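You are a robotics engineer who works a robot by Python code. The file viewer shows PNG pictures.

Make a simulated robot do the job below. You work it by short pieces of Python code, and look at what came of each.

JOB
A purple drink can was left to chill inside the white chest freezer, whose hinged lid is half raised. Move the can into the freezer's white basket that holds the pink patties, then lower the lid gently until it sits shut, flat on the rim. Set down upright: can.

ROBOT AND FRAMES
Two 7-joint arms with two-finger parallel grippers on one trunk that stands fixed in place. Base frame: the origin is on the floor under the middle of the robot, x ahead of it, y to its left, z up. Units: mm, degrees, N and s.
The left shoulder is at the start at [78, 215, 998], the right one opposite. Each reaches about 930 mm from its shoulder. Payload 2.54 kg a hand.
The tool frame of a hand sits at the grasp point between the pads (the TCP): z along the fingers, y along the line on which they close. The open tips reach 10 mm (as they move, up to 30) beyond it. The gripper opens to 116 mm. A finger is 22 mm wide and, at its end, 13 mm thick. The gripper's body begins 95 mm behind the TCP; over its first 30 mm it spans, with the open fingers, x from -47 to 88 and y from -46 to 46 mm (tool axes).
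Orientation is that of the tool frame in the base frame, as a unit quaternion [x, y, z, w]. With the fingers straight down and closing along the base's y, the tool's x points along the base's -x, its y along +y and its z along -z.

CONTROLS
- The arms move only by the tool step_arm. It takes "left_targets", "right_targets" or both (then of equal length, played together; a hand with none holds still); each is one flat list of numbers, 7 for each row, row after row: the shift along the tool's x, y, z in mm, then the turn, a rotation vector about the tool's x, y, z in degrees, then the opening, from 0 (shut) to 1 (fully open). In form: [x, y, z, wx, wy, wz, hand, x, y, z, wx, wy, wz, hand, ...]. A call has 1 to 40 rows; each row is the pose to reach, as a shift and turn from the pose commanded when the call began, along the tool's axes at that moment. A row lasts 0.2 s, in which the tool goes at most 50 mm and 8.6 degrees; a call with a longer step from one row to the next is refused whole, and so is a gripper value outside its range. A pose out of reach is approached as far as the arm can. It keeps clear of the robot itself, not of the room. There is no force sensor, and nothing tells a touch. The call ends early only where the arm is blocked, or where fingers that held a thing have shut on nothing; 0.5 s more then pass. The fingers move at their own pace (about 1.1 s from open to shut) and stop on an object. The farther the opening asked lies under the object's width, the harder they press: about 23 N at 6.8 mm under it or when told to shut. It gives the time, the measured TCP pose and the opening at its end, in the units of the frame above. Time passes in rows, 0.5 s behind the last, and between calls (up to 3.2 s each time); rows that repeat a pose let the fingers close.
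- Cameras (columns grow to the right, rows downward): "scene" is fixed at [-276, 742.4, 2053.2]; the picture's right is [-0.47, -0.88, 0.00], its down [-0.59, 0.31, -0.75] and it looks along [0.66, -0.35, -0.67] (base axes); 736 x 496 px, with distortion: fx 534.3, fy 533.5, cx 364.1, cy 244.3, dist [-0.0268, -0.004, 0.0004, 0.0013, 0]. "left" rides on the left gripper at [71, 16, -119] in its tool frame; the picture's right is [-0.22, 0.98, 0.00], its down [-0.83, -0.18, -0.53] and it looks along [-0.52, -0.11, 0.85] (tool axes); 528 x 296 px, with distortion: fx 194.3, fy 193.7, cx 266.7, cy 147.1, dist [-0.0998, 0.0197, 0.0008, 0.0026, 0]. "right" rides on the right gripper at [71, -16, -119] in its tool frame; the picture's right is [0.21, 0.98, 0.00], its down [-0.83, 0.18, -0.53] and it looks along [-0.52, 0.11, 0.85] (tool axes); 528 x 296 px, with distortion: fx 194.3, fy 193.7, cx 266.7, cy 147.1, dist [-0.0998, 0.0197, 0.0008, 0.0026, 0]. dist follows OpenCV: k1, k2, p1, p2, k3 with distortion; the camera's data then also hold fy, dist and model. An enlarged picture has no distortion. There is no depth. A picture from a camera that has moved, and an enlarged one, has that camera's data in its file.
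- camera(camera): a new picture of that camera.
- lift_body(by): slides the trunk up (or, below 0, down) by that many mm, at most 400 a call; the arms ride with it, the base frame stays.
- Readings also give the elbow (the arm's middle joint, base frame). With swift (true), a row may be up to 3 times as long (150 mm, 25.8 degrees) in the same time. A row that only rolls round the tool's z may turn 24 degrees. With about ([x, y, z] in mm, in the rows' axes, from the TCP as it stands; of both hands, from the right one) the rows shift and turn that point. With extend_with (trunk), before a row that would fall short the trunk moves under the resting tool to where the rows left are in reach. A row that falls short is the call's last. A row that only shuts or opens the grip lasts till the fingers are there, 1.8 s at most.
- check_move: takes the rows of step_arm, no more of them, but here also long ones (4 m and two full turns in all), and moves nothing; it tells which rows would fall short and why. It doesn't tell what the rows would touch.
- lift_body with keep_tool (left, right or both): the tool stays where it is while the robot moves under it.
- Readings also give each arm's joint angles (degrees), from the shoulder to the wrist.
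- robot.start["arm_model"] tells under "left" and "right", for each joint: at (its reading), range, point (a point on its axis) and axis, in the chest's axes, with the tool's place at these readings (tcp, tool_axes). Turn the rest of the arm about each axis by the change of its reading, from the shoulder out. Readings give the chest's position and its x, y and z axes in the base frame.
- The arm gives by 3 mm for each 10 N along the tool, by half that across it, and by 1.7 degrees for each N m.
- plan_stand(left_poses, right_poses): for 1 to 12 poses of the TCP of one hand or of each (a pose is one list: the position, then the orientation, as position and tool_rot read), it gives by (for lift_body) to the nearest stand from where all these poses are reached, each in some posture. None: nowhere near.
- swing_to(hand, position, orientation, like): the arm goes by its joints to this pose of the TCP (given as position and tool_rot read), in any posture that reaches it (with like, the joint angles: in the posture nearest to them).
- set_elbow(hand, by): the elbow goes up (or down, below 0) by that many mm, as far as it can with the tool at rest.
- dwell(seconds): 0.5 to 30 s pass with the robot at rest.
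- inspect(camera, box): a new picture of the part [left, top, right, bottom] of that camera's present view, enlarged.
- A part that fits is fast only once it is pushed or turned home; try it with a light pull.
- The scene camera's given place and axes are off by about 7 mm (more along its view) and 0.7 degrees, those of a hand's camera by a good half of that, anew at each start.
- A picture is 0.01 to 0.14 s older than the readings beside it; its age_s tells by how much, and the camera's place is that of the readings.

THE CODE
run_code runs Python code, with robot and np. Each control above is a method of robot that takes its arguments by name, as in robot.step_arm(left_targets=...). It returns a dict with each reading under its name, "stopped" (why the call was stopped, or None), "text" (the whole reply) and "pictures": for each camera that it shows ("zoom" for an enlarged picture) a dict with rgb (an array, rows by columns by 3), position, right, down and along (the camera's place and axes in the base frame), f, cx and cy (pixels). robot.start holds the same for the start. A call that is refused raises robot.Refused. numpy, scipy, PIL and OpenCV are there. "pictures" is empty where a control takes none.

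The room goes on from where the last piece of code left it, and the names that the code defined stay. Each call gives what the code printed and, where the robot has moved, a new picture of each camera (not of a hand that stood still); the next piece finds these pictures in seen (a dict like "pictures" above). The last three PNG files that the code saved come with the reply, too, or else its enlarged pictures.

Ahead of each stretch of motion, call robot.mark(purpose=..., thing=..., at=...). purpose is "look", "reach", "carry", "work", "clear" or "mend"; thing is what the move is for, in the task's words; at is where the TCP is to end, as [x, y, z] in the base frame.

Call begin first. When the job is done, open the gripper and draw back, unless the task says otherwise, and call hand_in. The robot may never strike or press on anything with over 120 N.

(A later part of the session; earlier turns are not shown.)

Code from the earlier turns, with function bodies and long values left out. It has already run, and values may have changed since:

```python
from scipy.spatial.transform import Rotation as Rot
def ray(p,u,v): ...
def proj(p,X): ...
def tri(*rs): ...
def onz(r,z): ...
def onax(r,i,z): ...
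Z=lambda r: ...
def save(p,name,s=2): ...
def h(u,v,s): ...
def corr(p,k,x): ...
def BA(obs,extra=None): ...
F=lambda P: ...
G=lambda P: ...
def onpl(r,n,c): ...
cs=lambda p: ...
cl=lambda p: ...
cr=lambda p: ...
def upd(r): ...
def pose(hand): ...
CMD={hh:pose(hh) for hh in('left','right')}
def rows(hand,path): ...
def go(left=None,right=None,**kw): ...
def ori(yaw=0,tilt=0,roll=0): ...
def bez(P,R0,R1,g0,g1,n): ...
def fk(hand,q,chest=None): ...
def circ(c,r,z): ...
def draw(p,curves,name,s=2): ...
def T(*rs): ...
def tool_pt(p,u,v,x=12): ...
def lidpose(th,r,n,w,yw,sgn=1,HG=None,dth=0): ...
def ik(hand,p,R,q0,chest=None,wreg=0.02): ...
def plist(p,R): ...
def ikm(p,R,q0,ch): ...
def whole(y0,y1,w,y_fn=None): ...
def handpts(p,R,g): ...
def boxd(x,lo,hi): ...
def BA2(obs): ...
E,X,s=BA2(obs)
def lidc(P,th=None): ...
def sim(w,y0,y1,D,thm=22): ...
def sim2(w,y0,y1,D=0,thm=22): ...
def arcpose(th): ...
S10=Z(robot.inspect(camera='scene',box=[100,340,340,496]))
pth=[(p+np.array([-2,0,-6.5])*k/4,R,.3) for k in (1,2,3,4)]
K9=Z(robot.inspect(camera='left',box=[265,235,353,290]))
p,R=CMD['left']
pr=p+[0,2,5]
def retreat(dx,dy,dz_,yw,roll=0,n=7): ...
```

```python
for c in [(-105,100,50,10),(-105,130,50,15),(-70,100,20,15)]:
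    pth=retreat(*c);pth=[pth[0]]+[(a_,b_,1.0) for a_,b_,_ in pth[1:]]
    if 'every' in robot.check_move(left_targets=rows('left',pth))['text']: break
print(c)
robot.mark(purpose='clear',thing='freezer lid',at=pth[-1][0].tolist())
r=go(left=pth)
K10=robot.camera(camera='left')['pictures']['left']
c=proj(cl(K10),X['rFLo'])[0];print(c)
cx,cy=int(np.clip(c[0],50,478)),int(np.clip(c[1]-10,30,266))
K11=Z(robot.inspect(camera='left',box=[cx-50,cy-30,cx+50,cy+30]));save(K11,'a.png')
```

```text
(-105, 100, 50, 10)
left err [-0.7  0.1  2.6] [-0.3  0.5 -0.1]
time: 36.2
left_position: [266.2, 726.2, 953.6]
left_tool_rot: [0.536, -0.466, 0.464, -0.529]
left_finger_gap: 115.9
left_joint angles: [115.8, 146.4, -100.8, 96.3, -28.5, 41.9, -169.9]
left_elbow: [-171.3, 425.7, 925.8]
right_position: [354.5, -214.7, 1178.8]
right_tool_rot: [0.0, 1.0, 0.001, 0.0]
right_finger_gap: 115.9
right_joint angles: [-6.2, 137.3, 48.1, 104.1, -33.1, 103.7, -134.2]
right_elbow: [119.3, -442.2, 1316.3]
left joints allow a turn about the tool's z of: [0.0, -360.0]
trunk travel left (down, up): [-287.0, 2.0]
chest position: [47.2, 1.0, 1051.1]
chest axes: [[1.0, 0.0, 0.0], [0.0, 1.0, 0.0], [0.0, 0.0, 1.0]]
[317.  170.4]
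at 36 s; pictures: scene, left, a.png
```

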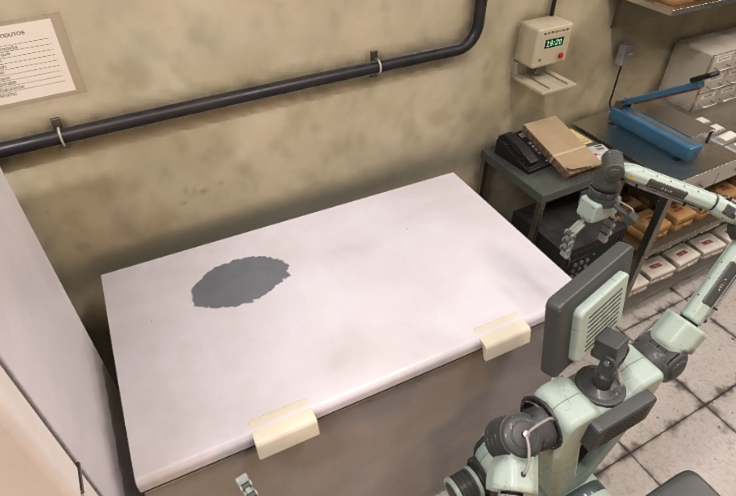

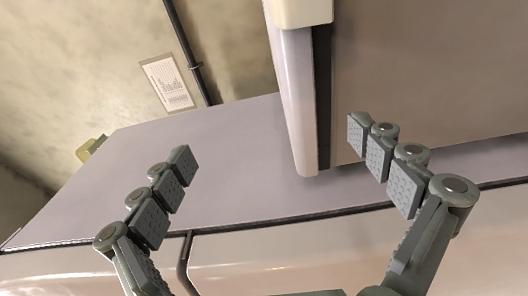

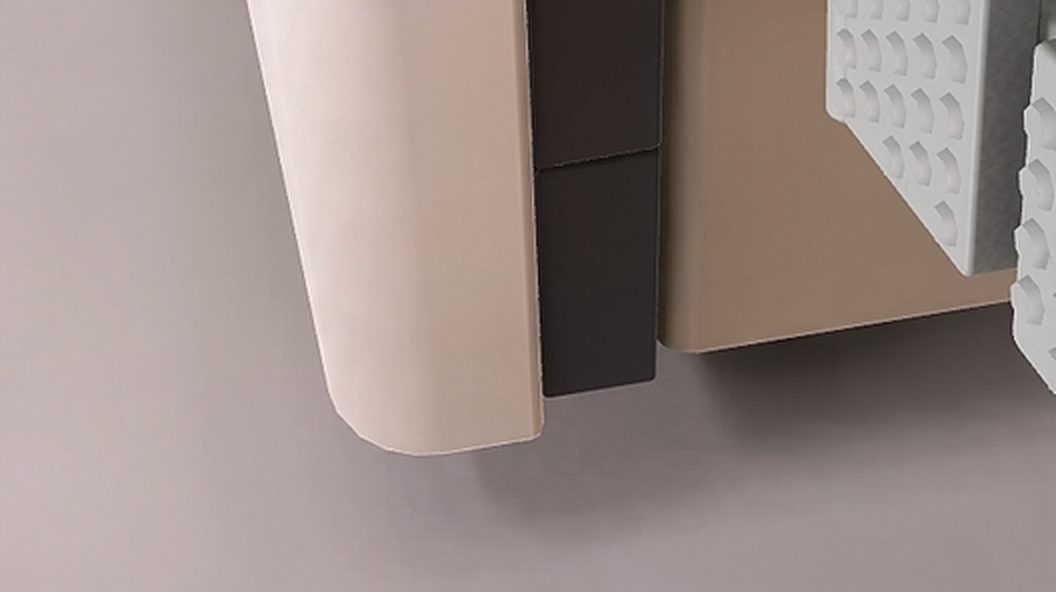

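```python
S11=Z(robot.inspect(camera='scene',box=[100,340,340,496]))
for col in (180,260,340,420):
    o=[]
    for im in (S10,S11):
        g=im['rgb'][300:490,col-1:col+2].astype(float).mean((1,2));d=-np.diff(g);i=d.argmax();w_=np.clip(d[i-1:i+2],0,None)
        o.append(round(300+float((np.arange(i-1,i+2)*w_).sum()/w_.sum()),1))
    print(col,o)
```

```text
180 [452.9, 454.4]
260 [418.5, 420.1]
340 [384.4, 385.8]
420 [350.1, 351.5]
at 36 s; pictures: 219_zoom.png
```

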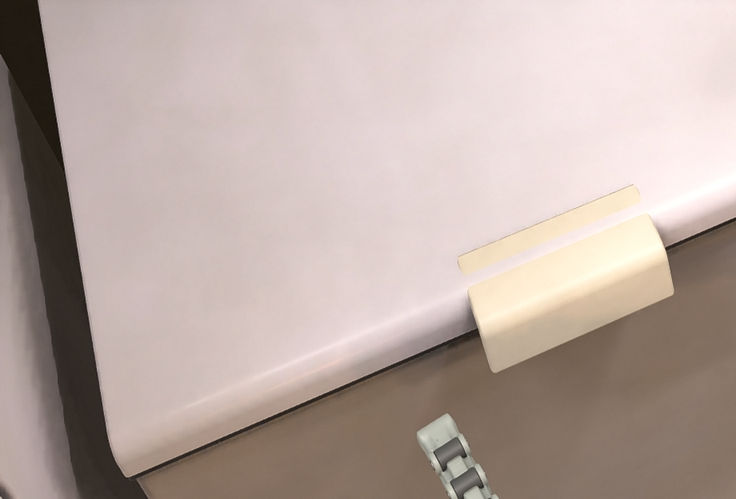

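Request:
hand_in()

```text
Handed in.
```

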